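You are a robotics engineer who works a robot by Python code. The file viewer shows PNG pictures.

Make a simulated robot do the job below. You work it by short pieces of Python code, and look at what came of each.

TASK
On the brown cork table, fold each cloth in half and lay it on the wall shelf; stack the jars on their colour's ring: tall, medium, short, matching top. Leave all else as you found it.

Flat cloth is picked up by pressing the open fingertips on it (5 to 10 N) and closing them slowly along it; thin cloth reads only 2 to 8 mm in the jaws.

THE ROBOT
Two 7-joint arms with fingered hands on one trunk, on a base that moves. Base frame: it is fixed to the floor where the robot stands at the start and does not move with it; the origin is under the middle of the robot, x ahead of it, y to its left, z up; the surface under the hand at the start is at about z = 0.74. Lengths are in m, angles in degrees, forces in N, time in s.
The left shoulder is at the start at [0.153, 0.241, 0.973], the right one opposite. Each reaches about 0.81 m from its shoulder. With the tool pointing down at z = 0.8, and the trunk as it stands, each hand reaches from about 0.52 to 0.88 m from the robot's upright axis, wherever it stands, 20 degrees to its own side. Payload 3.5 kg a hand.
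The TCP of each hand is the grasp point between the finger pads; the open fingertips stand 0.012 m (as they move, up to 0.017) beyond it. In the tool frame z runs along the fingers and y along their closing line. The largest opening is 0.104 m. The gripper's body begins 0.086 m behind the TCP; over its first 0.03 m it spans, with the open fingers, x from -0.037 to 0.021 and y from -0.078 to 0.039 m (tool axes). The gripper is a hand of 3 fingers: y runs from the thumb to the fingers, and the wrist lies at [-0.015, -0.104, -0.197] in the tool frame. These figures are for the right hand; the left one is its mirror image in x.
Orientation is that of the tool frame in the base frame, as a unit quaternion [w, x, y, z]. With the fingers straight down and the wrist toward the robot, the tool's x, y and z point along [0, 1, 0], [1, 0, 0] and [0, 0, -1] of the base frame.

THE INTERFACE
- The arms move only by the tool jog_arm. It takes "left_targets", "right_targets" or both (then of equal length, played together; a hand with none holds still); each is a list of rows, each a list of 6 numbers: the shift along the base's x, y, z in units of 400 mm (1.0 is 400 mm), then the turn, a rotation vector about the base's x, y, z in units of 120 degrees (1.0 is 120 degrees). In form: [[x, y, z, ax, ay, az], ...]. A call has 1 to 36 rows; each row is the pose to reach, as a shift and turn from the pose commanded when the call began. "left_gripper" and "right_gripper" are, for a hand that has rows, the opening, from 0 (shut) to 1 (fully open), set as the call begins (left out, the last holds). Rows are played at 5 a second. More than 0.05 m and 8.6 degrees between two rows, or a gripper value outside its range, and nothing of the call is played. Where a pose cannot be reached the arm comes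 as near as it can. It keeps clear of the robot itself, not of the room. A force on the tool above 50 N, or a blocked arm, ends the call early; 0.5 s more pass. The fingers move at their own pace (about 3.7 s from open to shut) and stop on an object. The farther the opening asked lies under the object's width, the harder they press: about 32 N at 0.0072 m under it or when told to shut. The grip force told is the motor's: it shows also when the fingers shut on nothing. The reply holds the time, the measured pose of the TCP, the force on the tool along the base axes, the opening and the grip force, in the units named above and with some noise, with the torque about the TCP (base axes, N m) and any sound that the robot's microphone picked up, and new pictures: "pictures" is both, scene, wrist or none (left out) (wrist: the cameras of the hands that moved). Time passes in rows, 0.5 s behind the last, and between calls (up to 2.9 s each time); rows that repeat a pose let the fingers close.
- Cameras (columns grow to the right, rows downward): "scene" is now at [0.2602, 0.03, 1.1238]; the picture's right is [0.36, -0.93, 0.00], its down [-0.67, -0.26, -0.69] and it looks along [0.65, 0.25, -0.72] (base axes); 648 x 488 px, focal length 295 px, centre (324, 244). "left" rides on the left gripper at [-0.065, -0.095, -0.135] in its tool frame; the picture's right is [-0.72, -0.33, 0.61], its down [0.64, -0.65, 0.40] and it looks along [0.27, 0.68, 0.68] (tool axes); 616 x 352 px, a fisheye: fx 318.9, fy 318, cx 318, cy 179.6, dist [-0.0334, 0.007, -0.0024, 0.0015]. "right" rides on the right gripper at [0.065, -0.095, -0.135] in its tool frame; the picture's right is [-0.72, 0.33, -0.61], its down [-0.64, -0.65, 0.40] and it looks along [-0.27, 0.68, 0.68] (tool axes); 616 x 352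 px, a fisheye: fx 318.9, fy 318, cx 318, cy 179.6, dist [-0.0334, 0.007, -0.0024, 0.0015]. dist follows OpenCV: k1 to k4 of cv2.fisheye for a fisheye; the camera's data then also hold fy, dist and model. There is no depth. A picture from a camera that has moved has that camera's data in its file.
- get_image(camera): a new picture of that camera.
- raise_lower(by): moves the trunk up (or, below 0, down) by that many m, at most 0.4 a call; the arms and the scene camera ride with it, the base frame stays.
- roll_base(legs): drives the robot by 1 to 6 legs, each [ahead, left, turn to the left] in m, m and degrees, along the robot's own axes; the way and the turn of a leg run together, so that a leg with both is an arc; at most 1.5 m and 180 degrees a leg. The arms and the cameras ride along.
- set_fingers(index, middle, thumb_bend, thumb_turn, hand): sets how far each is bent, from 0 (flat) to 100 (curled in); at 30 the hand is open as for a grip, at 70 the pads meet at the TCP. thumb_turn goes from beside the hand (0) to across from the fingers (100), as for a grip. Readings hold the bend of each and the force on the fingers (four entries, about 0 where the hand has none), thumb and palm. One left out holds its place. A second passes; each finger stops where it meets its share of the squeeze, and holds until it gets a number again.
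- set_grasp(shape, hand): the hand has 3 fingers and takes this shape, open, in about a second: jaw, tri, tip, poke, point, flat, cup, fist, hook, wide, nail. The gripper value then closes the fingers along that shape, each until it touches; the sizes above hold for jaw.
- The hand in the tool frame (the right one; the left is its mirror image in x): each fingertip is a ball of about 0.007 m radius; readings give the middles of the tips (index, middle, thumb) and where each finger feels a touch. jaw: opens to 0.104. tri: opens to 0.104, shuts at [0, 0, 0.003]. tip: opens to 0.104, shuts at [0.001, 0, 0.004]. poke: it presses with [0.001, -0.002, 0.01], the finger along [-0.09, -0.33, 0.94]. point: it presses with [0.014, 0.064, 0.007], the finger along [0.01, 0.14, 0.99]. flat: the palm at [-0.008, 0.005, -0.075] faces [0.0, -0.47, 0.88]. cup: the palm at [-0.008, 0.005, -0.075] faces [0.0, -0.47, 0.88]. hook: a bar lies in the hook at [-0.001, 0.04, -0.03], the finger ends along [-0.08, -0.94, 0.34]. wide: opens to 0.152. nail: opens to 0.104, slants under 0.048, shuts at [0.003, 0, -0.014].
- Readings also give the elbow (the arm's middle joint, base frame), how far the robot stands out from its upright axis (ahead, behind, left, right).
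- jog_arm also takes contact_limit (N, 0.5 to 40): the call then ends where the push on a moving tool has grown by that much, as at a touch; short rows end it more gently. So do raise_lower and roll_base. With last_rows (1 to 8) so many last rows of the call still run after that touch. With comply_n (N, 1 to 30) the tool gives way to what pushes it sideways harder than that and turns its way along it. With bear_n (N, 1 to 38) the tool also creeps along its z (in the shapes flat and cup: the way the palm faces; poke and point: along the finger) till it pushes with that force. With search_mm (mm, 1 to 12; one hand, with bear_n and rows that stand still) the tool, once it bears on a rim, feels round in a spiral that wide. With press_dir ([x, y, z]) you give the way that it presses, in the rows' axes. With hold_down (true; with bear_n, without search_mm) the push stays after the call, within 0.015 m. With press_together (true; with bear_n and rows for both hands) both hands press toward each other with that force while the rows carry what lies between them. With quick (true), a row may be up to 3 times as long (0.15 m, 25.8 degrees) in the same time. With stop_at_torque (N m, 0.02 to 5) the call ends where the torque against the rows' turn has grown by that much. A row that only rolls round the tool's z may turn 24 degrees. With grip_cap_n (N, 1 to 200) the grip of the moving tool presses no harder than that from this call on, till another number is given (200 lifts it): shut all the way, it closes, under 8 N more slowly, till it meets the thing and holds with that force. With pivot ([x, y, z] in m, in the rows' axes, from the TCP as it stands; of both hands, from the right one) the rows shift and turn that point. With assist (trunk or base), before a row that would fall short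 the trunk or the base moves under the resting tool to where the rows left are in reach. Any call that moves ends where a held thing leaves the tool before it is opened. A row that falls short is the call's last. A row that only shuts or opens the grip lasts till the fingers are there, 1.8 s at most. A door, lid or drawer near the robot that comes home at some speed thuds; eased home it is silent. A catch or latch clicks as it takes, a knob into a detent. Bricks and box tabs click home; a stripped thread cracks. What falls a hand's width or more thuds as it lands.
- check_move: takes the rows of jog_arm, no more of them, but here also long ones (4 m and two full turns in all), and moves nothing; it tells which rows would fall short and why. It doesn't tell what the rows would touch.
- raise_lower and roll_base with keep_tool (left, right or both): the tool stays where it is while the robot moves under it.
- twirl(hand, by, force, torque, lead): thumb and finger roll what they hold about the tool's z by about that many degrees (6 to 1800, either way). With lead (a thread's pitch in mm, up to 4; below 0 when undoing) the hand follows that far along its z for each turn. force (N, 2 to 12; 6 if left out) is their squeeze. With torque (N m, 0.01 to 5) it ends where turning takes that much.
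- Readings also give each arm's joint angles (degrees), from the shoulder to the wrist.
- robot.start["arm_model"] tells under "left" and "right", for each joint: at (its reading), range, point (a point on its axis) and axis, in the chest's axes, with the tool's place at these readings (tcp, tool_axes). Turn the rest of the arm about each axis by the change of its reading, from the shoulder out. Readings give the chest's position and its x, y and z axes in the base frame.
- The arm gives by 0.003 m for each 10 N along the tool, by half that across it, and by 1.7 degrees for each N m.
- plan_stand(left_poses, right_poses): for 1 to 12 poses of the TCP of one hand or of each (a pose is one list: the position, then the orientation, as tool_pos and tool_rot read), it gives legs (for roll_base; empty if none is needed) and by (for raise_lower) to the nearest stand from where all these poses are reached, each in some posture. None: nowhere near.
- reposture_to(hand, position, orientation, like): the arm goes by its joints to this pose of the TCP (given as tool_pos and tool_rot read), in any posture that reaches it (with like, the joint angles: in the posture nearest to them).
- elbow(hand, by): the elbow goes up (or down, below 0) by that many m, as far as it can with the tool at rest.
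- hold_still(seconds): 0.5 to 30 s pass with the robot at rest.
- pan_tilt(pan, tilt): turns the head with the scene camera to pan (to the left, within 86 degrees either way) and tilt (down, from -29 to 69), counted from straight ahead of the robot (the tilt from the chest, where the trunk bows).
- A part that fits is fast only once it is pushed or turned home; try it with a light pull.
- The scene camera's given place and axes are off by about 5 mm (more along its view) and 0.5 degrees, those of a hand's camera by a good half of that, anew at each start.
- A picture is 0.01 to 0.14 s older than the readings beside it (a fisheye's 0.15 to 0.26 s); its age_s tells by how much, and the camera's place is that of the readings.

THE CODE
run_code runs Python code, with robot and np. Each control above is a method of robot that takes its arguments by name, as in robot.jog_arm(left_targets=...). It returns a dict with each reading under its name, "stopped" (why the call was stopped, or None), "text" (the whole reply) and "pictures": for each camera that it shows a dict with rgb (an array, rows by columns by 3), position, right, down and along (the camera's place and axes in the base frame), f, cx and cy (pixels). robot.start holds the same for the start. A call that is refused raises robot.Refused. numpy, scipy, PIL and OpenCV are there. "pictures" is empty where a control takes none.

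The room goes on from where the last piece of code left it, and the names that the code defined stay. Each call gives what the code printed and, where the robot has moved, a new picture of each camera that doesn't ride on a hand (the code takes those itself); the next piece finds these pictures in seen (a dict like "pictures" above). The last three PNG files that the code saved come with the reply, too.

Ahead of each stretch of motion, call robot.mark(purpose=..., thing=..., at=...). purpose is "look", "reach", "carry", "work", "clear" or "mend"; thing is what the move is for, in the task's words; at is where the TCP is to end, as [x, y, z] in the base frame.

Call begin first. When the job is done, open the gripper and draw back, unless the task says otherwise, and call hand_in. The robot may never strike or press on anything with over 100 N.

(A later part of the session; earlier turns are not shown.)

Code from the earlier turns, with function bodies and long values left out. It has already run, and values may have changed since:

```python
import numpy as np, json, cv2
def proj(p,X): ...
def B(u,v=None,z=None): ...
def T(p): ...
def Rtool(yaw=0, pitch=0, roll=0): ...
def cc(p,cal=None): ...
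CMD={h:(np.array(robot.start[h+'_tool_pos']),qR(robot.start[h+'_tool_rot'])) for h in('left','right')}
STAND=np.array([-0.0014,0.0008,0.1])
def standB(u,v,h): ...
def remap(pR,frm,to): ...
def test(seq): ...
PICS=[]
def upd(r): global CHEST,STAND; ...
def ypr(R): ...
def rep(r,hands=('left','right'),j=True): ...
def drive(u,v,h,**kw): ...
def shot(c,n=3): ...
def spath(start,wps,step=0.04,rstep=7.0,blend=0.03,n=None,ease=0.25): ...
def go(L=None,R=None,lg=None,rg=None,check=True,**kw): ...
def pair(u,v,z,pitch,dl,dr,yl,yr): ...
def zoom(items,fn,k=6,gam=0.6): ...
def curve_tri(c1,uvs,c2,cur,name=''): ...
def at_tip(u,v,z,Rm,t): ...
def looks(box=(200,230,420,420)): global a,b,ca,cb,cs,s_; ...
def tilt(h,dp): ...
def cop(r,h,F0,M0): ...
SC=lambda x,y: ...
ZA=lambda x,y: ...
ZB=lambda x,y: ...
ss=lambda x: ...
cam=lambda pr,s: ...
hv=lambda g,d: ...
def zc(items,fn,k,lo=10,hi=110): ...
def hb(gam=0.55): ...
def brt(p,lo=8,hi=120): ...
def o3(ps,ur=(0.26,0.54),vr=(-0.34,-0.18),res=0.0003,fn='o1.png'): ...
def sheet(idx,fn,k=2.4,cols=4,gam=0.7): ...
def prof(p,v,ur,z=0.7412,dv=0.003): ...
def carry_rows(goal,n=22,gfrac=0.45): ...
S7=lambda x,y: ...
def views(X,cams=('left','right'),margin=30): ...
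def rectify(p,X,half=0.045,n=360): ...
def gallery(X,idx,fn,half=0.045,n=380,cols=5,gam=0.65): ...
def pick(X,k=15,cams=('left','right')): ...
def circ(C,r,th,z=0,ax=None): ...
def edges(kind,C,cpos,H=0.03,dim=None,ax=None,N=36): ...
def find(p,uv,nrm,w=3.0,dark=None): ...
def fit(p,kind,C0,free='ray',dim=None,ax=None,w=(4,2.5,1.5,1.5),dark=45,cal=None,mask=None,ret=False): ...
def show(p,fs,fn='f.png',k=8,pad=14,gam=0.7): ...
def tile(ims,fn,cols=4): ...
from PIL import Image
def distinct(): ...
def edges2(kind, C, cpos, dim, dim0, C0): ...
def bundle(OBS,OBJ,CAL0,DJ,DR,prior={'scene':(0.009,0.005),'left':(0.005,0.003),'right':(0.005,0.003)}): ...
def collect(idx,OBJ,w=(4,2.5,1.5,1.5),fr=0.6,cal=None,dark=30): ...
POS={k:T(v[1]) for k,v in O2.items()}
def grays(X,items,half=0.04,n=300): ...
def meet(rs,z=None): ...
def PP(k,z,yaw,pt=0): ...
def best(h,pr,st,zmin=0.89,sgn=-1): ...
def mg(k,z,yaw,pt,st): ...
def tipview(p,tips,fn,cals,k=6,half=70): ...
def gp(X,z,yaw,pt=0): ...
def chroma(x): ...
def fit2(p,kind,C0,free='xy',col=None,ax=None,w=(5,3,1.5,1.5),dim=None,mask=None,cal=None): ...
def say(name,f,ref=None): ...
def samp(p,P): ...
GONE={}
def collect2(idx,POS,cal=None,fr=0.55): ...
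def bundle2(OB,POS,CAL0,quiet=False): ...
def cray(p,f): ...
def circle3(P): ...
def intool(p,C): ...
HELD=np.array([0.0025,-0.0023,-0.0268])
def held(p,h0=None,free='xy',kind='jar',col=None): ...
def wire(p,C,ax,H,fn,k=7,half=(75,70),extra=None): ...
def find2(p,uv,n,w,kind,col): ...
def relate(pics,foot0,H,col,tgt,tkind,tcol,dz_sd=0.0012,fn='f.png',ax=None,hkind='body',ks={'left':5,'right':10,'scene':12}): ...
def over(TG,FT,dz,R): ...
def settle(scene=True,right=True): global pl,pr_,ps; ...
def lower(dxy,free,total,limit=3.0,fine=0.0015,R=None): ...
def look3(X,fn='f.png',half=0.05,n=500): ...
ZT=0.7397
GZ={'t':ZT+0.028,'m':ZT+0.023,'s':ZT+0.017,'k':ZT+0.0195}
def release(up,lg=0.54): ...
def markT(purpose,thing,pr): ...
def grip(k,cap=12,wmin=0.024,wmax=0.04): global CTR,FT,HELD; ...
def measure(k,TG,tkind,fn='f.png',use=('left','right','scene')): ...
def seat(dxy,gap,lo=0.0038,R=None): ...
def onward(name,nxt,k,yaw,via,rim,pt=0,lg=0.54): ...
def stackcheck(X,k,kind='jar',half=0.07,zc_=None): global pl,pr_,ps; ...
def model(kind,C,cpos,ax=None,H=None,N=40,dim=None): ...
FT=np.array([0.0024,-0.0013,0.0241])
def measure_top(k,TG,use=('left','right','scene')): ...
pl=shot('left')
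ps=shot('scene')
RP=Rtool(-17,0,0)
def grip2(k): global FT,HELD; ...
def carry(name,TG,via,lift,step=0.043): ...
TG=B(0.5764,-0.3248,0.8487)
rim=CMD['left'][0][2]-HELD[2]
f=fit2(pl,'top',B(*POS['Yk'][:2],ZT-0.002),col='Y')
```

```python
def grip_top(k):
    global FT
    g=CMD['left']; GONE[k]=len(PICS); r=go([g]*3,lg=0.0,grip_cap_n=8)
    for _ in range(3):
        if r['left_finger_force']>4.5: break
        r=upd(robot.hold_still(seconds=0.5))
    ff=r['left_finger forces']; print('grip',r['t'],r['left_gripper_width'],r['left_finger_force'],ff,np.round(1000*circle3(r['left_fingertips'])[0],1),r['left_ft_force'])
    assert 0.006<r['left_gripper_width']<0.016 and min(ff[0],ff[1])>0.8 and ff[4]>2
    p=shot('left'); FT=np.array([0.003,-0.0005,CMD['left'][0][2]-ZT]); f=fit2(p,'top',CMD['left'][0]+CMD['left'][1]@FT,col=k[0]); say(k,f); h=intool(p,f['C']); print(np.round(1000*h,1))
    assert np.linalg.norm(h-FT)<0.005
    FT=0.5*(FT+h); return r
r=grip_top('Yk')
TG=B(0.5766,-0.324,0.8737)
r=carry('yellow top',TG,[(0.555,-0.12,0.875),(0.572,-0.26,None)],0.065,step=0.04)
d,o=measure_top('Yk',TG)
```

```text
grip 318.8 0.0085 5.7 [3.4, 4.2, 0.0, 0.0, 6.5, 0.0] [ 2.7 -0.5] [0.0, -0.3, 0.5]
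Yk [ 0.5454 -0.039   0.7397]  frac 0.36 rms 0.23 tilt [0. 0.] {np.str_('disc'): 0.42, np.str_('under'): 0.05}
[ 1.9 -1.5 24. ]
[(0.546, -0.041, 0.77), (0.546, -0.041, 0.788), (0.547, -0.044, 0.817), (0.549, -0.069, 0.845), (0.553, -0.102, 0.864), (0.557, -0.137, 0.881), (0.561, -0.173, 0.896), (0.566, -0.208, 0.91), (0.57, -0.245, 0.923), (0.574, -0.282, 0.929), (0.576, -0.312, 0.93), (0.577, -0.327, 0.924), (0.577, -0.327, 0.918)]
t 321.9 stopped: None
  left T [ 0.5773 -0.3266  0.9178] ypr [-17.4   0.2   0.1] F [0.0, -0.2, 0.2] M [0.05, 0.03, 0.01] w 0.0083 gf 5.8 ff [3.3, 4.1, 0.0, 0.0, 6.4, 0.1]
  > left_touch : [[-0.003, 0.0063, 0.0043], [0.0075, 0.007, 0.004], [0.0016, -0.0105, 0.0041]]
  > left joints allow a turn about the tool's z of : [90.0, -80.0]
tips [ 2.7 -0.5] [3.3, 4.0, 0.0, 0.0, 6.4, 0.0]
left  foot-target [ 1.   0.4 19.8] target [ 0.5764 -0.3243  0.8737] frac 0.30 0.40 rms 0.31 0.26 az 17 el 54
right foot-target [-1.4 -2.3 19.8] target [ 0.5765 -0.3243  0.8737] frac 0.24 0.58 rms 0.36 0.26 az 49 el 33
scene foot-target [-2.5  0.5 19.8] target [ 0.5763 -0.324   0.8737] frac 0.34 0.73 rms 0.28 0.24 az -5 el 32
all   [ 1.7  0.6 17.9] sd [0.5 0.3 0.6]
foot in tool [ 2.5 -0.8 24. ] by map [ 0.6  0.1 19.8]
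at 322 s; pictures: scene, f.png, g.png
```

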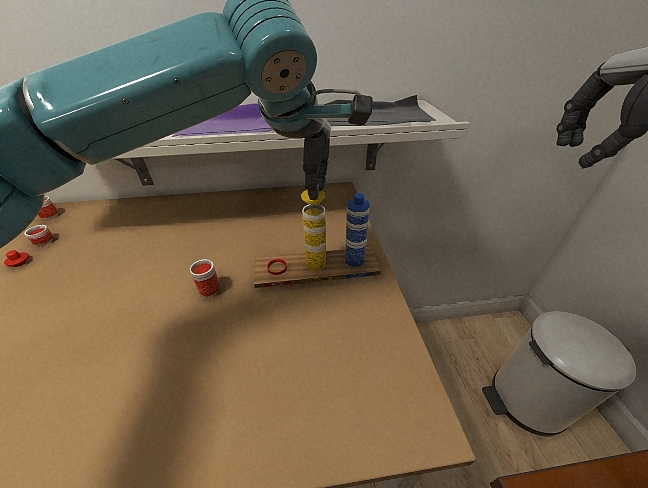

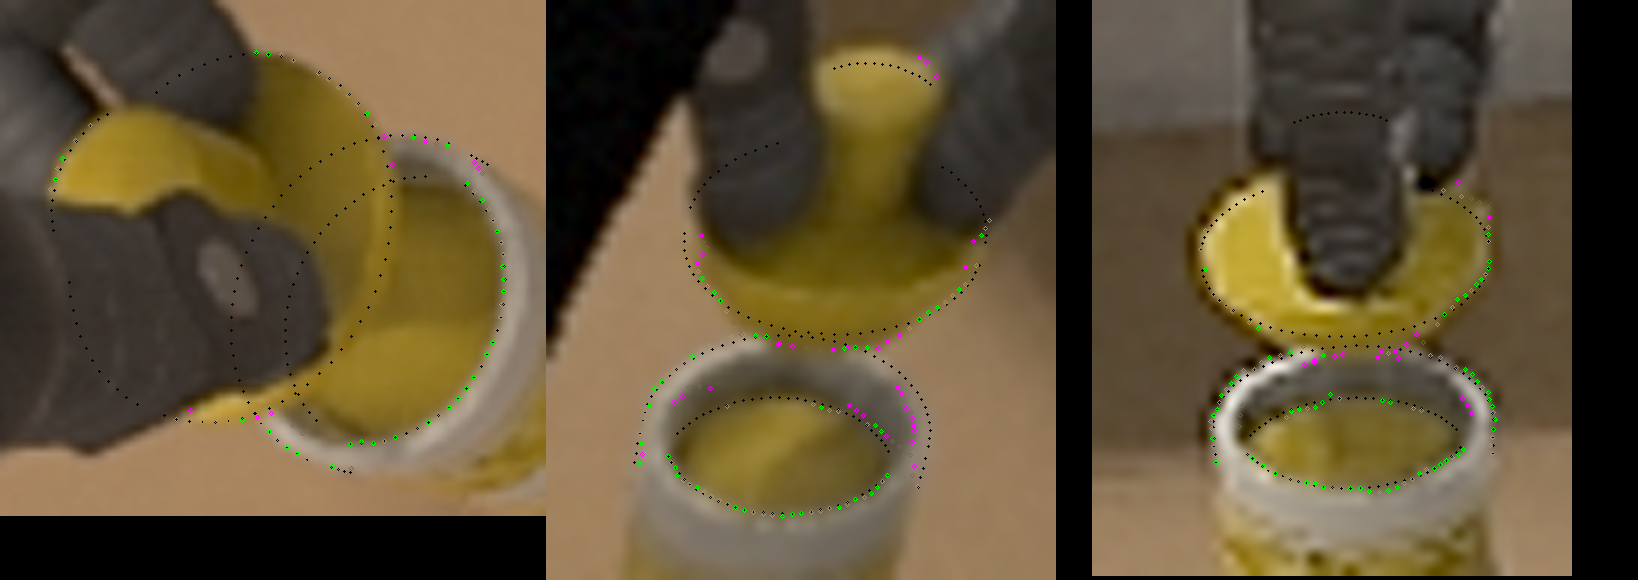

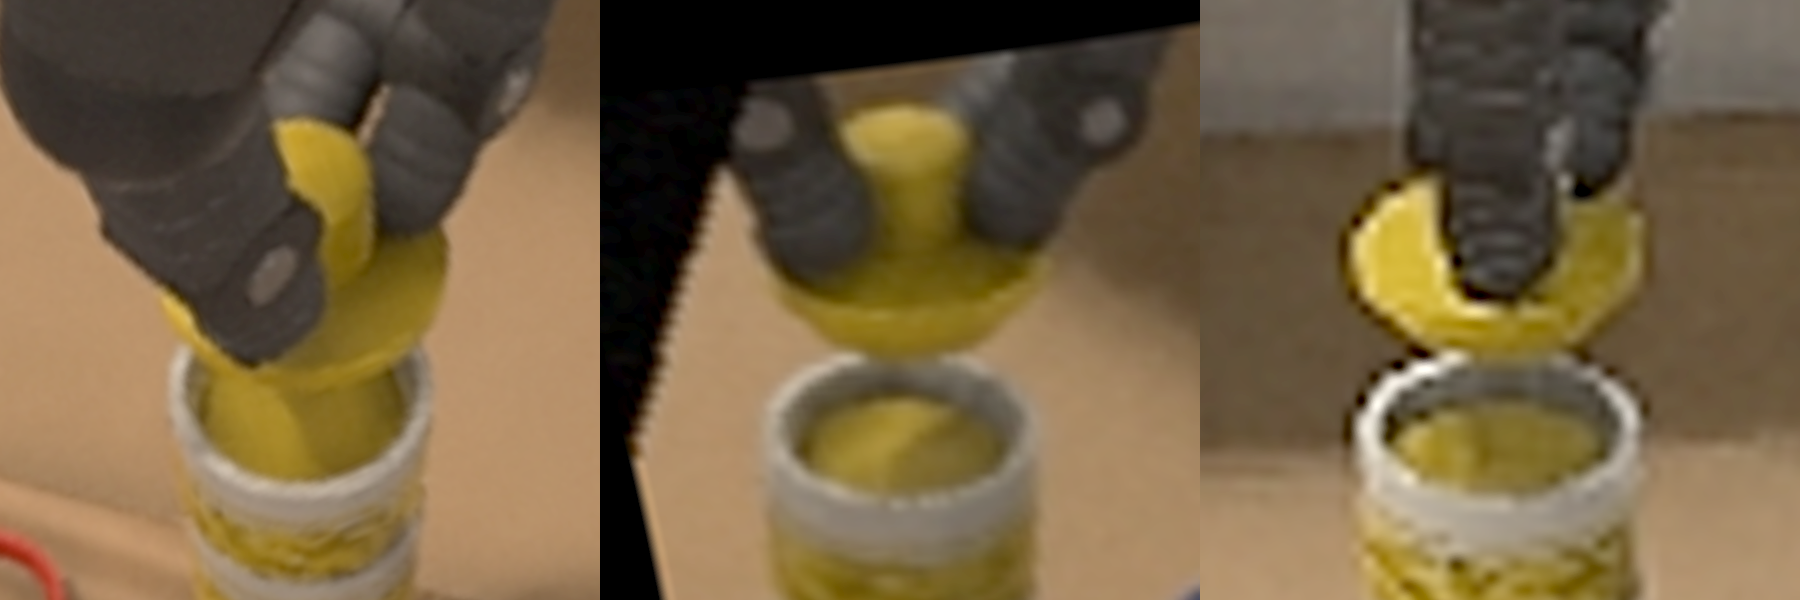

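```python
r=seat((-0.0009,-0.0003),0.0198,lo=0.0033)
top=0.8682; GC=np.array([0.0022,-0.0004,0.003]); print(POS['Rt'])
r=onward('yellow top','tall red jar','Rt',-20,[(0.562,-0.22,0.915)],top+0.026)
stackcheck((0.5766,-0.324,top),'Yk',kind='top',half=0.09,zc_=0.82)
f=fit2(pl,'jar',B(*POS['Rt'])); say('Rt',f,POS['Rt'])
```

```text
went down 24.1 mm
t 325.2 stopped: stopped in row 12 (left hand): the force on the tool changed by as much as was asked; the commanded pose now lies on the row's line, as far along as the tool got
  left T [ 0.576  -0.3274  0.8934] ypr [-16.9  -0.2  -0. ] F [0.0, -0.5, 0.6] M [0.08, -0.01, 0.02] w 0.0065 gf 7.0 ff [3.4, 4.4, 0.0, 0.0, 7.7, 0.0]
  > left_touch : [[-0.003, 0.0063, 0.004], [0.0092, 0.0068, 0.0046], [0.0006, -0.0091, 0.0032]]
  > left joints allow a turn about the tool's z of : [90.0, -80.0]
  > stopped in row 12 (left hand) : the force on the tool changed by as much as was asked; the commanded pose now lies on the row's line, as far along as the tool got
depth in the rim 4.3 mm
[ 0.5463 -0.129   0.7984]
open 0.0553 0.0 326.8
[(0.576, -0.327, 0.9), (0.576, -0.326, 0.921), (0.572, -0.293, 0.924), (0.567, -0.256, 0.919), (0.562, -0.22, 0.908), (0.556, -0.189, 0.886), (0.551, -0.161, 0.86), (0.547, -0.135, 0.833), (0.546, -0.131, 0.799), (0.546, -0.131, 0.778), (0.546, -0.131, 0.771)]
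t 329.4 stopped: None
  left T [ 0.5459 -0.1303  0.7706] ypr [-19.9  -0.1  -0.2] F [0.5, -0.4, 0.5] M [0.1, 0.11, 0.01] w 0.0554 gf 0.2 ff [0.0, 0.1, 0.0, 0.0, 0.1, 0.0]
  > left joints allow a turn about the tool's z of : [190.0, -140.0]
elbow [0.326 0.169 0.955]
right [ 0.577  -0.3246  0.8682] [ 0.4 -0.6  0. ] frac 0.61 rms 0.23 tilt [0. 0.] {np.str_('disc'): 0.07, np.str_('knob'): 0.19, np.str_('under'): -0.13}
scene [ 0.5754 -0.3239  0.8682] [-1.2  0.1  0. ] frac 0.39 rms 0.29 tilt [0. 0.] {np.str_('disc'): -0.01, np.str_('knob'): 0.59, np.str_('under'): 0.1}
both (array([ 0.5774, -0.324 ,  0.8673]), array([0.3, 0.3]))
Rt [ 0.5407 -0.1289  0.7984] [-5.6  0.1  0. ] frac 0.29 rms 0.29 tilt [0. 0.] {np.str_('far'): 0.05, np.str_('floor'): 0.28, np.str_('lip'): -0.05, np.str_('side'): -0.01}
at 329 s; pictures: scene, f.png
```

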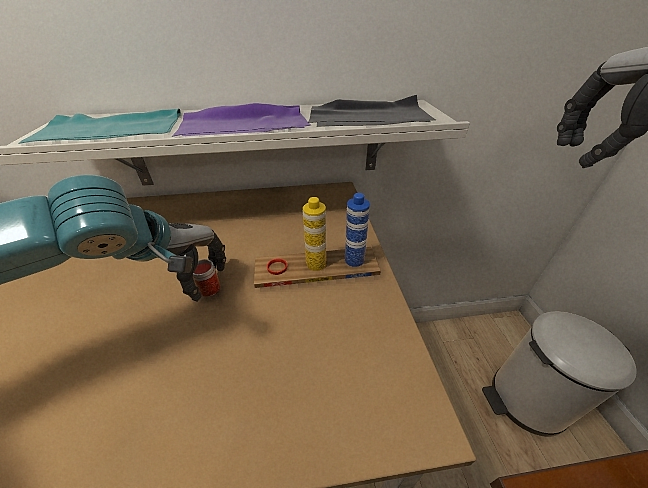

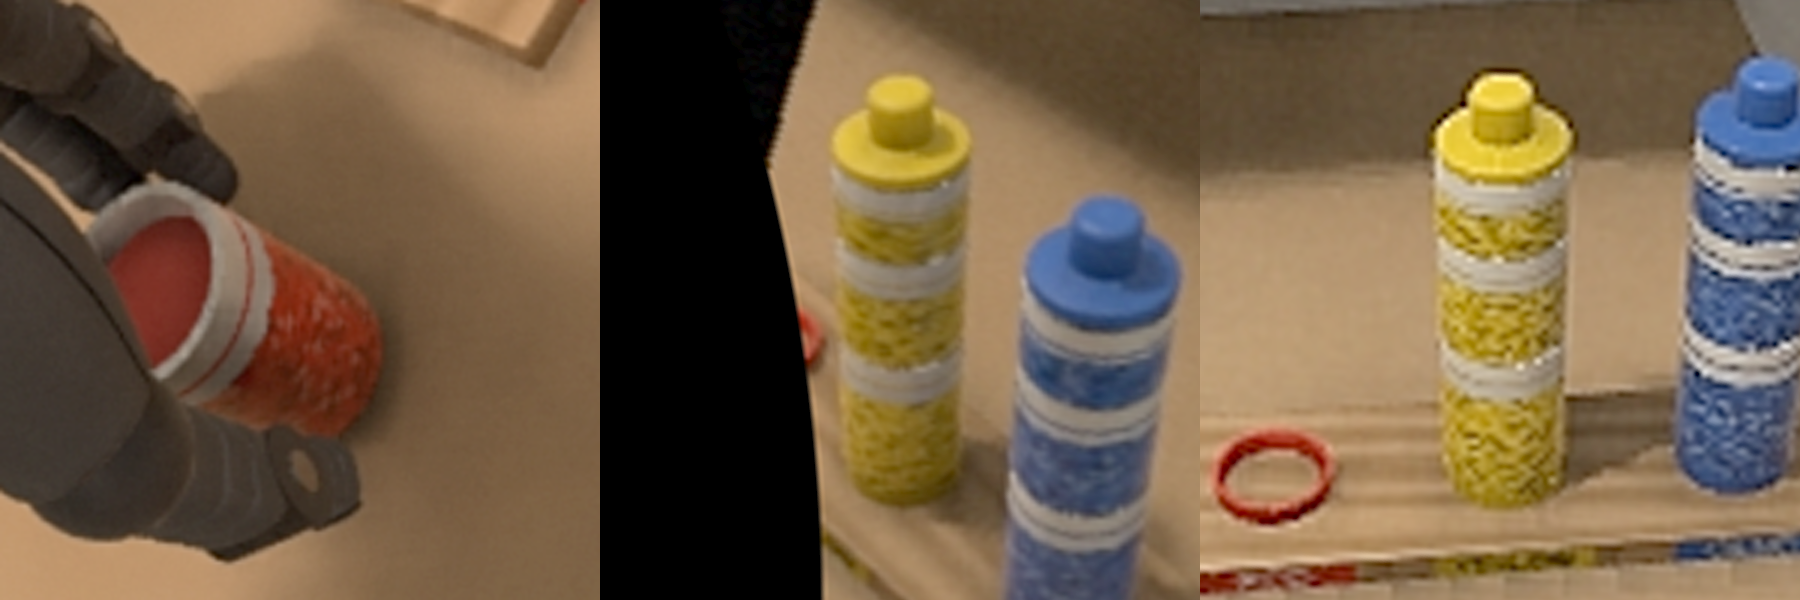

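```python
r=grip2('Rt'); FT[0]-=0.0004
TG=B(0.5765,-0.2502,0.7578); H1=over(TG,FT,0.020,RP); markT('carry','tall red jar',hv(H1,-0.026)); g=CMD['left']
L=spath(g,[hv(g,0.047),hv(H1,0.009),H1],step=0.032,blend=[0.03,0.012]); print([tuple(np.round(T(x[0]),3).tolist()) for x in L])
r=go(L); rep(r,('left',),j=False)
d,o=measure('Rt',TG,'ring',use=('left','scene'))
```

```text
grip t 331.1 w 0.0304 gf 12.1 [6.3, 4.5, 0.0, 0.1, 10.9, 0.1] F [0.5, -0.4, 0.5] centre [ 4.  -1.6] 23.4 TCP [ 0.546  -0.1305  0.7709]
held [  2.5  -1.4 -27.3] frac 0.37 rms 0.25
[(0.546, -0.131, 0.778), (0.546, -0.131, 0.799), (0.551, -0.149, 0.817), (0.558, -0.177, 0.818), (0.565, -0.204, 0.818), (0.572, -0.232, 0.818), (0.577, -0.252, 0.816), (0.577, -0.253, 0.809)]
t 333.3 stopped: None
  left T [ 0.5771 -0.2526  0.8087] ypr [-17.1  -0.    0.3] F [0.5, -0.4, 0.1] M [0.1, 0.09, 0.02] w 0.0306 gf 12.2 ff [6.2, 4.4, 0.0, 0.0, 11.1, 0.0]
  > left_touch : [[-0.0057, 0.0153, 0.0042], [0.0101, 0.0167, 0.0044], [0.0017, -0.0198, 0.0029]]
  > left joints allow a turn about the tool's z of : [120.0, -110.0]
held [  1.9  -1.2 -27.3] frac 0.33 rms 0.26
tips centre [ 2.3 -1.3] FT [ 2.2 -1.5 31.2] F [0.28, -0.29, 0.09]
left  foot-target [ 0.1 -0.1 19.5] target [ 0.5759 -0.2508  0.7578] frac 0.48 0.51 rms 0.23 0.30 az 17 el 56
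scene foot-target [ 1.   0.7 19.5] target [ 0.5754 -0.2511  0.7578] frac 0.59 0.51 rms 0.23 0.28 az 5 el 43
all   [ 0.  -0.  19.7] sd [0.8 0.3 1.1]
foot in tool [ 1.1 -1.6 31.2]
by map [-0.1  0.2 19.5]
at 334 s; pictures: scene, f.png
```

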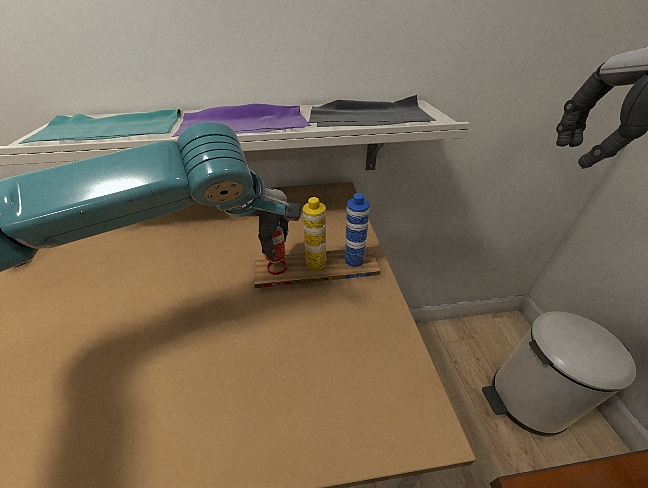

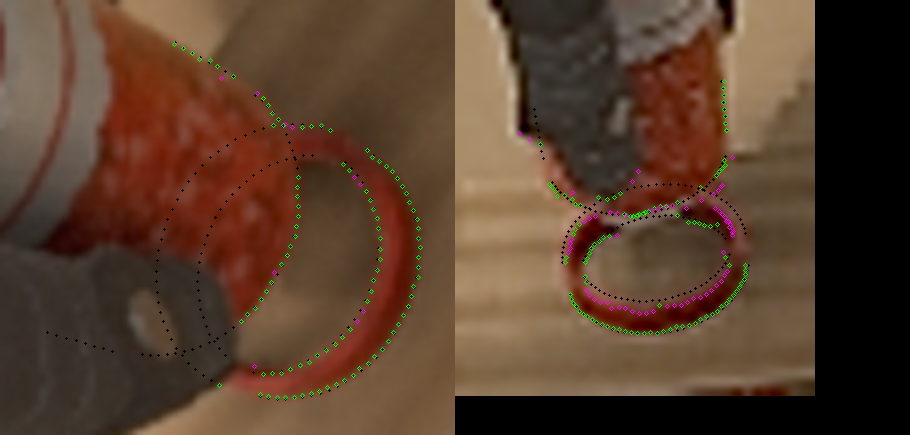

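```python
r=seat((-0.0001,-0.0002),0.0195,lo=0.0045)
rimR=CMD['left'][0][2]-HELD[2]; print('rim',rimR)
# side views of the left hand, mapped on its own y-z plane
def sideview(p,pr,x=0.002,k=4):
    ys=np.arange(-0.11,0.09,0.001/k); zs=np.arange(-0.16,0.03,0.001/k)
    P=pr[0]+(np.stack(np.broadcast_arrays(x,ys[None,:],zs[:,None]),-1))@pr[1].T
    uv=proj(cc(p),P).astype(np.float32); im=cv2.remap(p['rgb'],uv[...,0],uv[...,1],cv2.INTER_CUBIC); im=(255*np.clip(im/200.,0,1)**0.6).astype(np.uint8).copy()
    for y in np.arange(-0.1,0.085,0.02): cv2.line(im,(int((y+0.11)*1000*k),0),(int((y+0.11)*1000*k),im.shape[0]),(0,255,0),1); cv2.putText(im,'%d'%round(y*1000),(int((y+0.11)*1000*k)+2,14),0,0.5,(255,255,0),1)
    for z in np.arange(-0.14,0.025,0.02): cv2.line(im,(0,int((z+0.16)*1000*k)),(im.shape[1],int((z+0.16)*1000*k)),(0,255,0),1); cv2.putText(im,'%d'%round(z*1000),(2,int((z+0.16)*1000*k)-2),0,0.5,(255,255,0),1)
    return im
cand=[]
for i in range(196,len(PICS)):
    p=PICS[i]
    if p['cam']=='left': last=p['tool']
    elif i>196:
        v=last[1].T@(p['position']-last[0]); cand.append((i,p['cam'],round(np.degrees(np.arctan2(-v[0],-v[1]))),np.round(T(last[0]),2).tolist(),last))
print([c[:4] for c in cand if c[1]=='scene' and c[2]>40 or c[1]=='right' and c[3][1]<-0.34])
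```

```text
went down 26.1 mm
t 337.0 stopped: stopped in row 12 (left hand): the force on the tool changed by as much as was asked; the commanded pose now lies on the row's line, as far along as the tool got
  left T [ 0.5768 -0.2533  0.7824] ypr [-17.1   0.1  -0.1] F [0.1, -0.3, 1.2] M [0.05, 0.02, 0.0] w 0.0308 gf 11.7 ff [7.2, 4.4, 0.0, 0.0, 11.5, 0.0]
  > left_touch : [[-0.0044, 0.0161, 0.0035], [0.0104, 0.0162, 0.0042], [0.001, -0.0205, 0.0032]]
  > left joints allow a turn about the tool's z of : [110.0, -120.0]
  > stopped in row 12 (left hand) : the force on the tool changed by as much as was asked; the commanded pose now lies on the row's line, as far along as the tool got
depth in the rim 6.6 mm
rim 0.8097065673806257
[(205, 'right', 58, [0.58, -0.41, 0.81]), (208, 'right', 58, [0.58, -0.41, 0.81]), (211, 'right', 59, [0.58, -0.4, 0.78]), (217, 'right', 58, [0.58, -0.4, 0.86]), (219, 'scene', 69, [0.54, 0.07, 0.76]), (223, 'right', 59, [0.58, -0.4, 0.89]), (225, 'scene', 67, [0.54, 0.19, 0.76]), (228, 'scene', 67, [0.54, 0.19, 0.76]), (233, 'right', 59, [0.58, -0.4, 0.92]), (236, 'right', 59, [0.58, -0.4, 0.89]), (244, 'scene', 57, [0.61, 0.15, 0.77]), (251, 'scene', 50, [0.65, 0.08, 0.76]), (258, 'scene', 53, [0.55, -0.04, 0.76]), (265, 'scene', 43, [0.55, -0.13, 0.77])]
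at 337 s; pictures: scene
```

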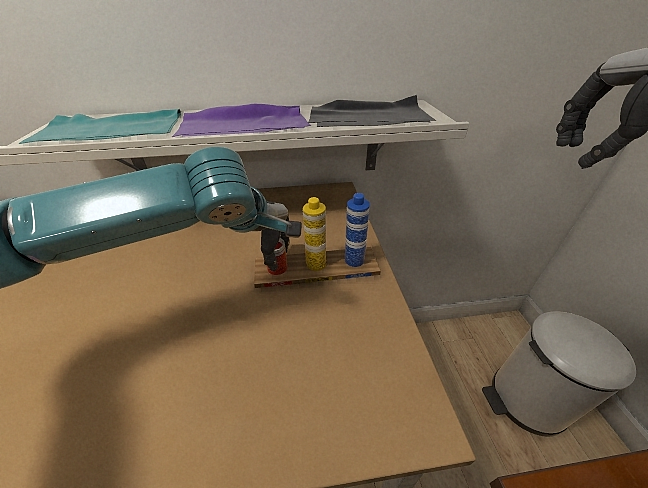

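```python
cd={c[0]:c[4] for c in cand}
tile([sideview(PICS[219],cd[219]),sideview(PICS[208],cd[208])],'f.png',2)
# the wall and the shelf's left end, and the far red jar, from the stored close pictures
for i in range(190,len(PICS)):
    p=PICS[i]
    for k in('Rm','Rs'):
        c=cc(p); C=B(*POS[k]); uv=proj(c,C); h,w_=p['rgb'].shape[:2]
        if 15<uv[0]<w_-15 and 15<uv[1]<h-15 and (p['cam']=='left' or i in(190,214,261)):
            f=fit2(p,'jar',C,w=(4,2.5,1.5))
            if f and f['frac']>0.5: print(i,p['cam'],k,np.round(T(f['C']),4),round(f['frac'],2),round(float(np.linalg.norm(C-c['position'])),2))
print(POS['Rm'],POS['Rs'],POS['Rk'])
```

```text
190 scene Rs [0.7416 0.2514 0.7706] 0.7 0.87
193 left Rs [0.74   0.253  0.7706] 0.79 0.31
194 left Rs [0.7379 0.2527 0.7706] 0.69 0.28
195 left Rs [0.742  0.2532 0.7706] 0.73 0.28
196 left Rs [0.7418 0.2533 0.7706] 0.77 0.28
[0.8522 0.3002 0.7845] [0.7422 0.2537 0.7706] [0.676  0.2637 0.7655]
at 337 s; pictures: f.png
```

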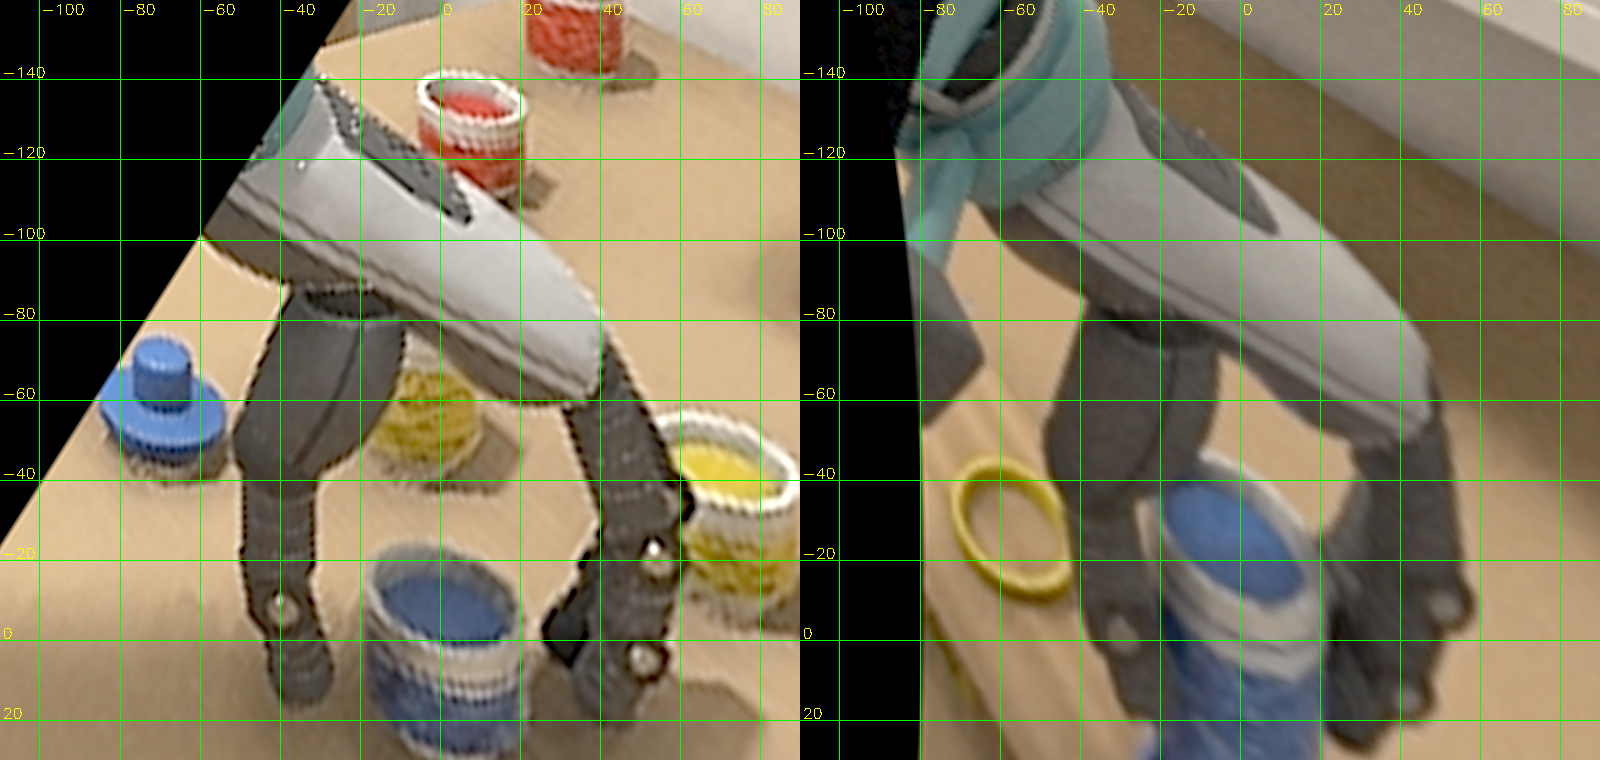

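```python
res=[]
for u in(-0.02,0.0,0.02):
  for v in(-0.14,-0.11,-0.08,-0.05):
    for hd in(-22,-17,-12):
        st=standB(u,v,hd)
        a=[mg('Rm',0.765,-6,13,st),mg('Rm',0.82,-6,13,st),mg('rR',0.83,-17,13,st),mg('rR',0.86,-17,0,st),mg('rR',0.92,-17,0,st),mg('Rk',0.76,-10,0,st),mg('Rs',0.76,-10,0,st)]
        res.append(((u,v,hd),np.round(a)))
[print(r) for r in sorted(res,key=lambda r:-r[1].min())[:10]]
# shelf's left end and wall in the stored left pictures
p=PICS[195]; im=(255*np.clip(p['rgb']/220.,0,1)**0.7).astype(np.uint8); im=cv2.resize(im,None,fx=2,fy=2,interpolation=cv2.INTER_CUBIC); c=cc(p)
def dots(a,b,col):
    for t in np.linspace(0,1,40): 
        q=proj(c,B(*(np.array(a)*(1-t)+np.array(b)*t))); cv2.circle(im,tuple(((q+0.5)*2).astype(int)),1,col,-1)
dots((0.915,0.36,ZT),(0.915,-0.1,ZT),(0,255,0)); dots((0.704,0.201,0.93),(0.915,0.201,0.93),(255,0,255)); Image.fromarray(im).save('f.png')
c=cc(ps); im=cv2.resize((255*np.clip(PICS[265]['rgb']/220.,0,1)**0.7).astype(np.uint8),None,fx=6,fy=6,interpolation=cv2.INTER_CUBIC); c=cc(PICS[265])
def dots(a,b,col):
    for t in np.linspace(0,1,60): 
        q=proj(c,B(*(np.array(a)*(1-t)+np.array(b)*t))); cv2.circle(im,tuple(((q+0.5)*6).astype(int)),1,col,-1)
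dots((0.915,0.36,ZT),(0.915,-0.1,ZT),(0,255,0)); dots((0.704,0.201,0.93),(0.915,0.201,0.93),(255,0,255)); dots((0.704,0.201,0.93),(0.704,-0.1,0.93),(255,0,255)); Image.fromarray(im[720:1680,:1200]).save('g.png')
```

```text
((-0.02, -0.08, -17), array([40., 41., 34., 37., 33., 47., 59.]))
((-0.02, -0.05, -22), array([51., 52., 33., 36., 32., 42., 58.]))
((-0.02, -0.05, -17), array([48., 48., 34., 33., 32., 43., 58.]))
((0.0, -0.11, -12), array([38., 39., 32., 36., 32., 47., 59.]))
((-0.02, -0.08, -12), array([33., 34., 32., 31., 30., 49., 58.]))
((0.0, -0.08, -17), array([51., 52., 32., 34., 30., 42., 58.]))
((0.0, -0.08, -12), array([47., 48., 32., 31., 30., 44., 57.]))
((-0.02, -0.08, -22), array([44., 45., 29., 34., 29., 46., 61.]))
((0.0, -0.05, -22), array([60., 61., 32., 33., 29., 37., 53.]))
((0.0, -0.05, -17), array([57., 58., 32., 33., 29., 38., 55.]))
at 337 s; pictures: f.png, g.png
```

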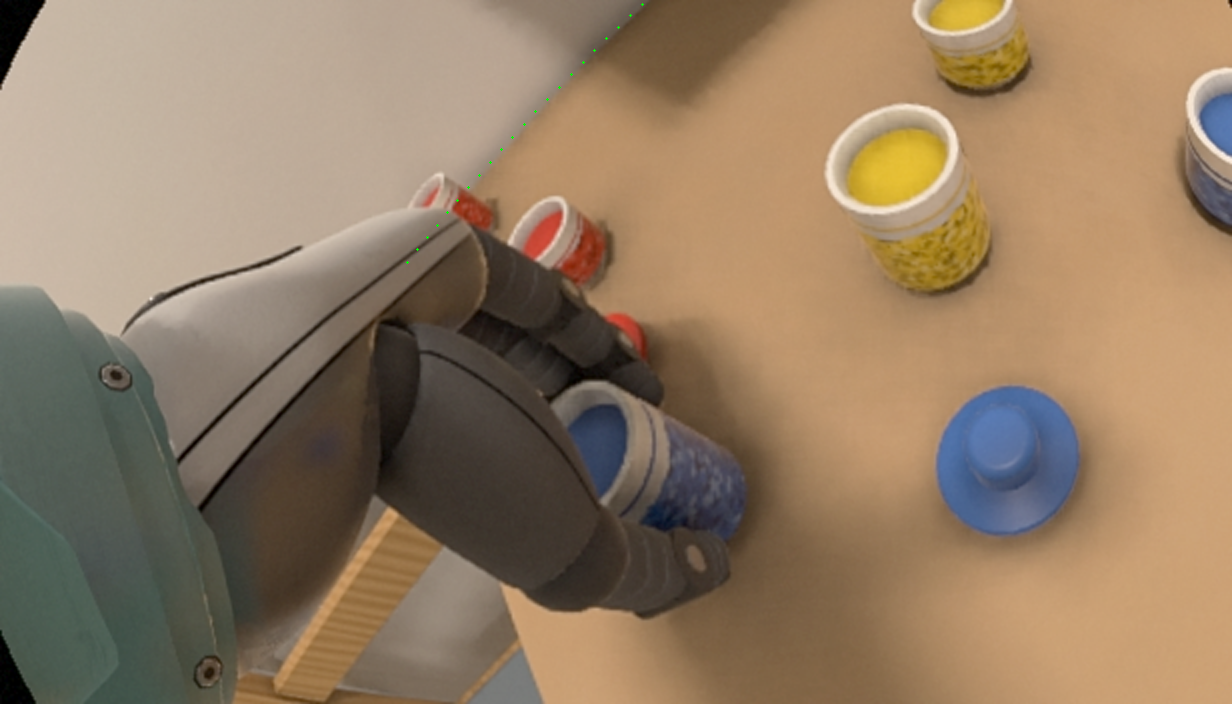

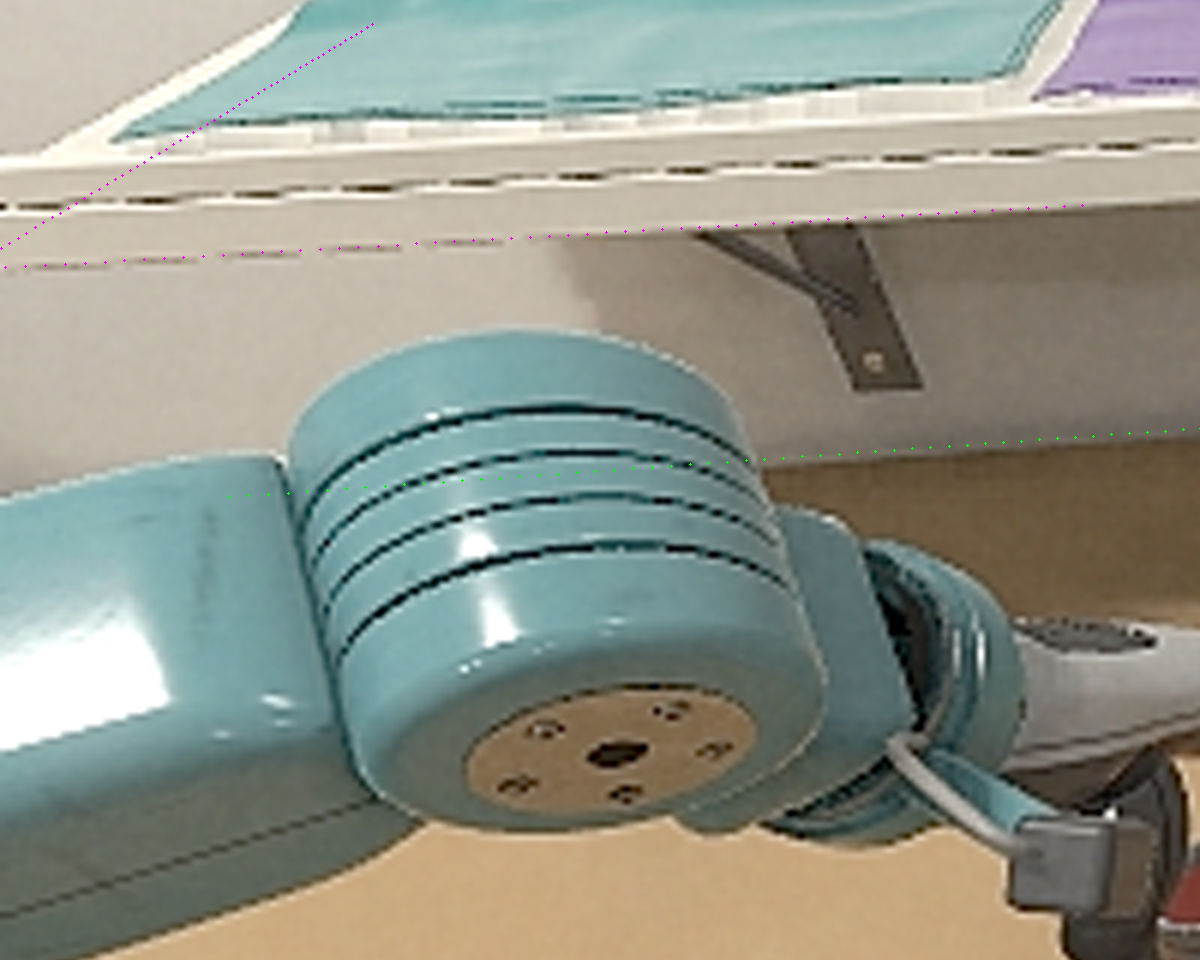

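```python
SB=standB(-0.015,-0.08,-16); GC=np.array([0.0022,-0.0003,0.003])
GM=gp(POS['Rm'],GZ['m'],-6,13)
PRE=remap((B(0.62,0.20,0.84),Rtool(-10,10,0)),SB,STAND); print(np.round(T(PRE[0]),3),np.round(ypr(PRE[1]),1))
g=CMD['left']; Rr=CMD['right']; RrB=remap(Rr,STAND,SB); print('right after drive',np.round(T(RrB[0]),3))
r=test([(STAND,(hv(g,0.06),Rr),2),(STAND,(PRE,Rr),5),(SB,(hv(GM,0.055),RrB),5),(SB,(GM,RrB),2),(SB,((B(0.62,0.28,0.83),GM[1]),RrB),4),(SB,((B(0.576,-0.252,0.86),Rtool(-17,13,0)),RrB),8)])
assert 'every row is in reach' in r['text']
markT('clear','tall red jar',hv(g,0.06)); release(0.06)
markT('reach','medium red jar',GM)
L=spath(g,[hv(g,0.064),PRE],step=0.042,blend=0.016); print([tuple(np.round(T(x[0]),3).tolist()) for x in L])
r=go(L); rep(r,('left',),j=False)
ps=shot('scene'); say('Rt',fit2(ps,'jar',B(0.5765,-0.2502,0.8098),w=(4,2.5,1.5)))
r=drive(-0.015,-0.08,-16); rep(r)
r=settle()
for p in(pl,ps):
    for k,X in(('Rm',POS['Rm']),('Rs',POS['Rs']),('Rt',np.array([0.5765,-0.2502,0.8098]))):
        try: say(p['cam']+' '+k,fit2(p,'jar',B(*X),w=(4,2.5,1.5)),X)
        except Exception as e: print(k,'-')
say('Rk',fit2(pl,'top',B(*POS['Rk'][:2],ZT),col='R'),POS['Rk'])
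im=cv2.resize((255*np.clip(pl['rgb']/220.,0,1)**0.7).astype(np.uint8),None,fx=2,fy=2,interpolation=cv2.INTER_CUBIC); c=cc(pl)
def dots(a,b,col):
    for t in np.linspace(0,1,40): 
        q=proj(c,B(*(np.array(a)*(1-t)+np.array(b)*t))); cv2.circle(im,tuple(((q+0.5)*2).astype(int)),1,col,-1)
dots((0.915,0.36,ZT),(0.915,-0.1,ZT),(0,255,0)); dots((0.704,0.201,0.93),(0.915,0.201,0.93),(255,0,255)); dots((0.704,0.201,0.93),(0.704,-0.1,0.93),(255,0,255)); Image.fromarray(im).save('f.png')
```

```text
[0.516 0.09  0.84 ] [-5.7 10.   0. ]
right after drive [ 0.528 -0.536  1.   ]
every row is in reach
open 0.0542 0.0 338.4
[(0.577, -0.253, 0.789), (0.577, -0.253, 0.808), (0.576, -0.251, 0.84), (0.57, -0.213, 0.846), (0.562, -0.172, 0.845), (0.555, -0.131, 0.844), (0.548, -0.089, 0.843), (0.54, -0.048, 0.843), (0.533, -0.007, 0.842), (0.526, 0.033, 0.841), (0.52, 0.065, 0.84), (0.517, 0.084, 0.84), (0.516, 0.09, 0.84)]
t 341.3 stopped: None
  left T [0.5161 0.0907 0.8402] ypr [-5.7  9.7 -0.2] F [0.9, -0.4, 1.0] M [0.08, 0.21, 0.04] w 0.0542 gf 0.0 ff [0.0, 0.0, 0.1, 0.1, 0.1, 0.1]
  > left joints allow a turn about the tool's z of : [200.0, -130.0]
Rt [ 0.5763 -0.2503  0.8098]  frac 0.86 rms 0.18 tilt [0. 0.] {np.str_('far'): 0.11, np.str_('floor'): 0.19, np.str_('lip'): -0.04, np.str_('side'): -0.17}
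stand [ -0.0145  -0.0848 -15.9   ] t 343.0 None
t 343.0 stopped: None
  left T [0.6205 0.2001 0.8397] ypr [-9.8  9.8 -0.2] F [0.8, -0.3, 0.6] M [0.08, 0.16, 0.02] w 0.0542 gf 0.1 ff [0.0, 0.0, 0.0, 0.0, 0.1, 0.0]
     tips [[-0.0061, 0.0352, 0.0046], [0.011, 0.0354, 0.0042], [0.0, -0.0353, 0.0023]] q [103.5, 99.2, -73.9, 124.4, 68.4, -56.9, 39.0]
  right T [ 0.5295 -0.5357  1.0004] ypr [-8.2 14.2  0.1] F [-0.3, -0.3, -0.4] M [0.06, -0.09, -0.01] w 0.0248 gf 0.0 ff [0.0, 0.0, 0.1, 0.0, 0.0, 0.0]
     tips [[0.0056, 0.0208, 0.004], [-0.011, 0.0195, 0.0045], [-0.0001, -0.0215, 0.0032]] q [131.6, 59.8, -78.5, 102.9, -104.0, 74.1, -142.5]
left Rm no fit
left Rs [0.7416 0.253  0.7706] [-0.7 -0.7  0. ] frac 0.37 rms 0.22 tilt [0. 0.] {np.str_('far'): 0.1, np.str_('floor'): 0.15, np.str_('lip'): -0.02}
left Rt no fit
scene Rm [0.8465 0.2967 0.7845] [-5.7 -3.5  0. ] frac 0.47 rms 0.24 tilt [0. 0.] {np.str_('floor'): 0.04, np.str_('lip'): 0.06}
scene Rs [0.7421 0.2523 0.7706] [-0.1 -1.4  0. ] frac 0.66 rms 0.21 tilt [0. 0.] {np.str_('far'): -0.02, np.str_('floor'): 0.1, np.str_('lip'): 0.04, np.str_('side'): -0.23}
scene Rt [ 0.5761 -0.2501  0.8098] [-0.4  0.1  0. ] frac 0.94 rms 0.19 tilt [0. 0.] {np.str_('far'): 0.09, np.str_('floor'): 0.26, np.str_('lip'): 0.04, np.str_('side'): -0.06}
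Rk no fit
at 344 s; pictures: scene, f.png
```

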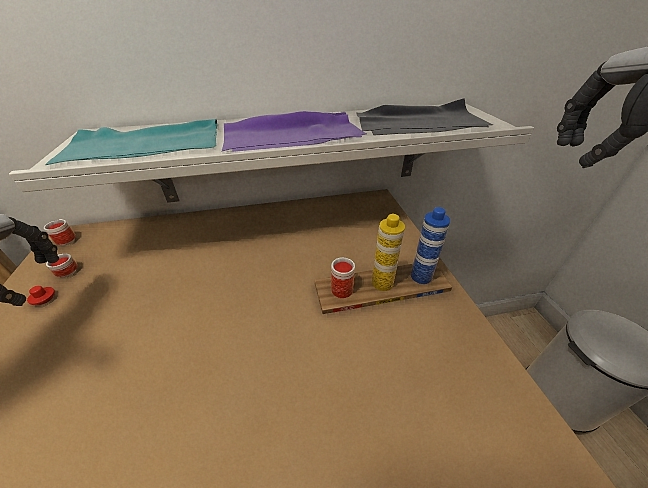

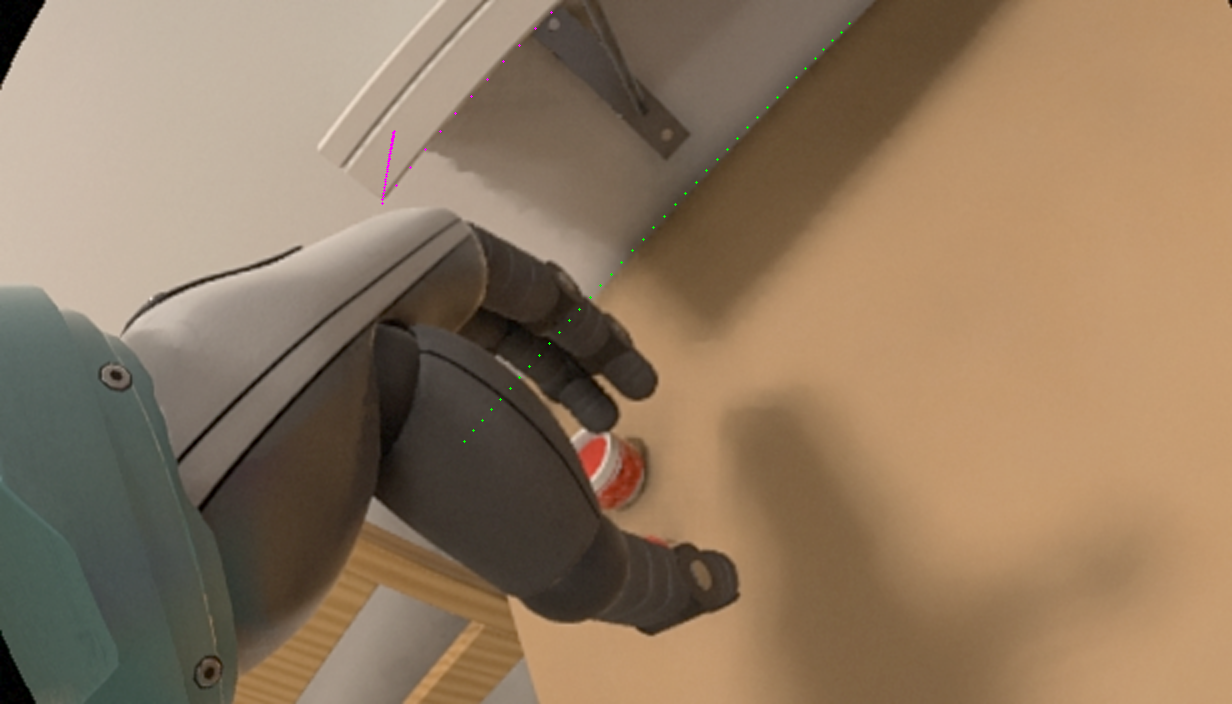

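```python
HM=gp((0.842,0.2995),0.817,-6,13)
L=spath(CMD['left'],[(B(0.665,0.30,0.832),HM[1]),HM],step=0.04,blend=0.04); print([tuple(np.round(T(x[0]),3).tolist()) for x in L])
r=go(L,lg=0.47); rep(r,('left',)); print('elbow',np.round(T(r['left_elbow']),3))
r=settle(right=False)
f=fit2(pl,'jar',B(*POS['Rm']),w=(8,5,3,1.5,1.5)); say('Rm',f,POS['Rm']); f3=fit2(pl,'jar',f['C'],'xyz',w=(2,1.5,1.5)); say('xyz',f3,POS['Rm'])
say('Rs',fit2(pl,'jar',B(*POS['Rs'])),POS['Rs'])
show(pl,[f],'g.png',k=7,pad=35)
im=cv2.resize((255*np.clip(pl['rgb']/220.,0,1)**0.7).astype(np.uint8),None,fx=2,fy=2,interpolation=cv2.INTER_CUBIC); c=cc(pl)
dots((0.915,0.36,ZT),(0.915,-0.1,ZT),(0,255,0)); dots((0.704,0.201,0.93),(0.915,0.201,0.93),(255,0,255)); Image.fromarray(im).save('f.png')
```

```text
[(0.624, 0.207, 0.839), (0.633, 0.227, 0.838), (0.647, 0.259, 0.835), (0.668, 0.289, 0.832), (0.703, 0.299, 0.829), (0.74, 0.299, 0.827), (0.777, 0.298, 0.824), (0.812, 0.298, 0.822), (0.834, 0.297, 0.82), (0.841, 0.297, 0.82)]
t 346.0 stopped: None
  left T [0.841  0.297  0.8198] ypr [-6.2 12.9  0.2] F [0.7, 0.1, 1.2] M [0.03, 0.19, 0.0] w 0.049 gf 0.1 ff [0.1, 0.1, 0.0, 0.0, 0.0, 0.1]
     tips [[-0.0064, 0.0323, 0.0038], [0.0119, 0.0323, 0.0038], [0.0, -0.0318, 0.0035]] q [105.6, 64.9, -74.8, 53.0, 84.7, -46.1, -3.7]
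  > left joints allow a turn about the tool's z of : [20.0, -90.0]
elbow [0.419 0.315 0.964]
Rm [0.8476 0.297  0.7845] [-4.6 -3.2  0. ] frac 0.56 rms 0.19 tilt [0. 0.] {np.str_('far'): 0.09, np.str_('floor'): 0.12, np.str_('lip'): 0.05, np.str_('side'): 0.05}
xyz [0.8479 0.2971 0.7842] [-4.3 -3.1 -0.3] frac 0.56 rms 0.19 tilt [0. 0.] {np.str_('far'): 0.14, np.str_('floor'): 0.1, np.str_('lip'): 0.02, np.str_('side'): 0.06}
Rs [0.742  0.2532 0.7706] [-0.2 -0.6  0. ] frac 0.43 rms 0.40 tilt [0. 0.] {np.str_('far'): 0.22, np.str_('floor'): 0.45, np.str_('side'): -0.41}
at 346 s; pictures: scene, g.png, f.png
```

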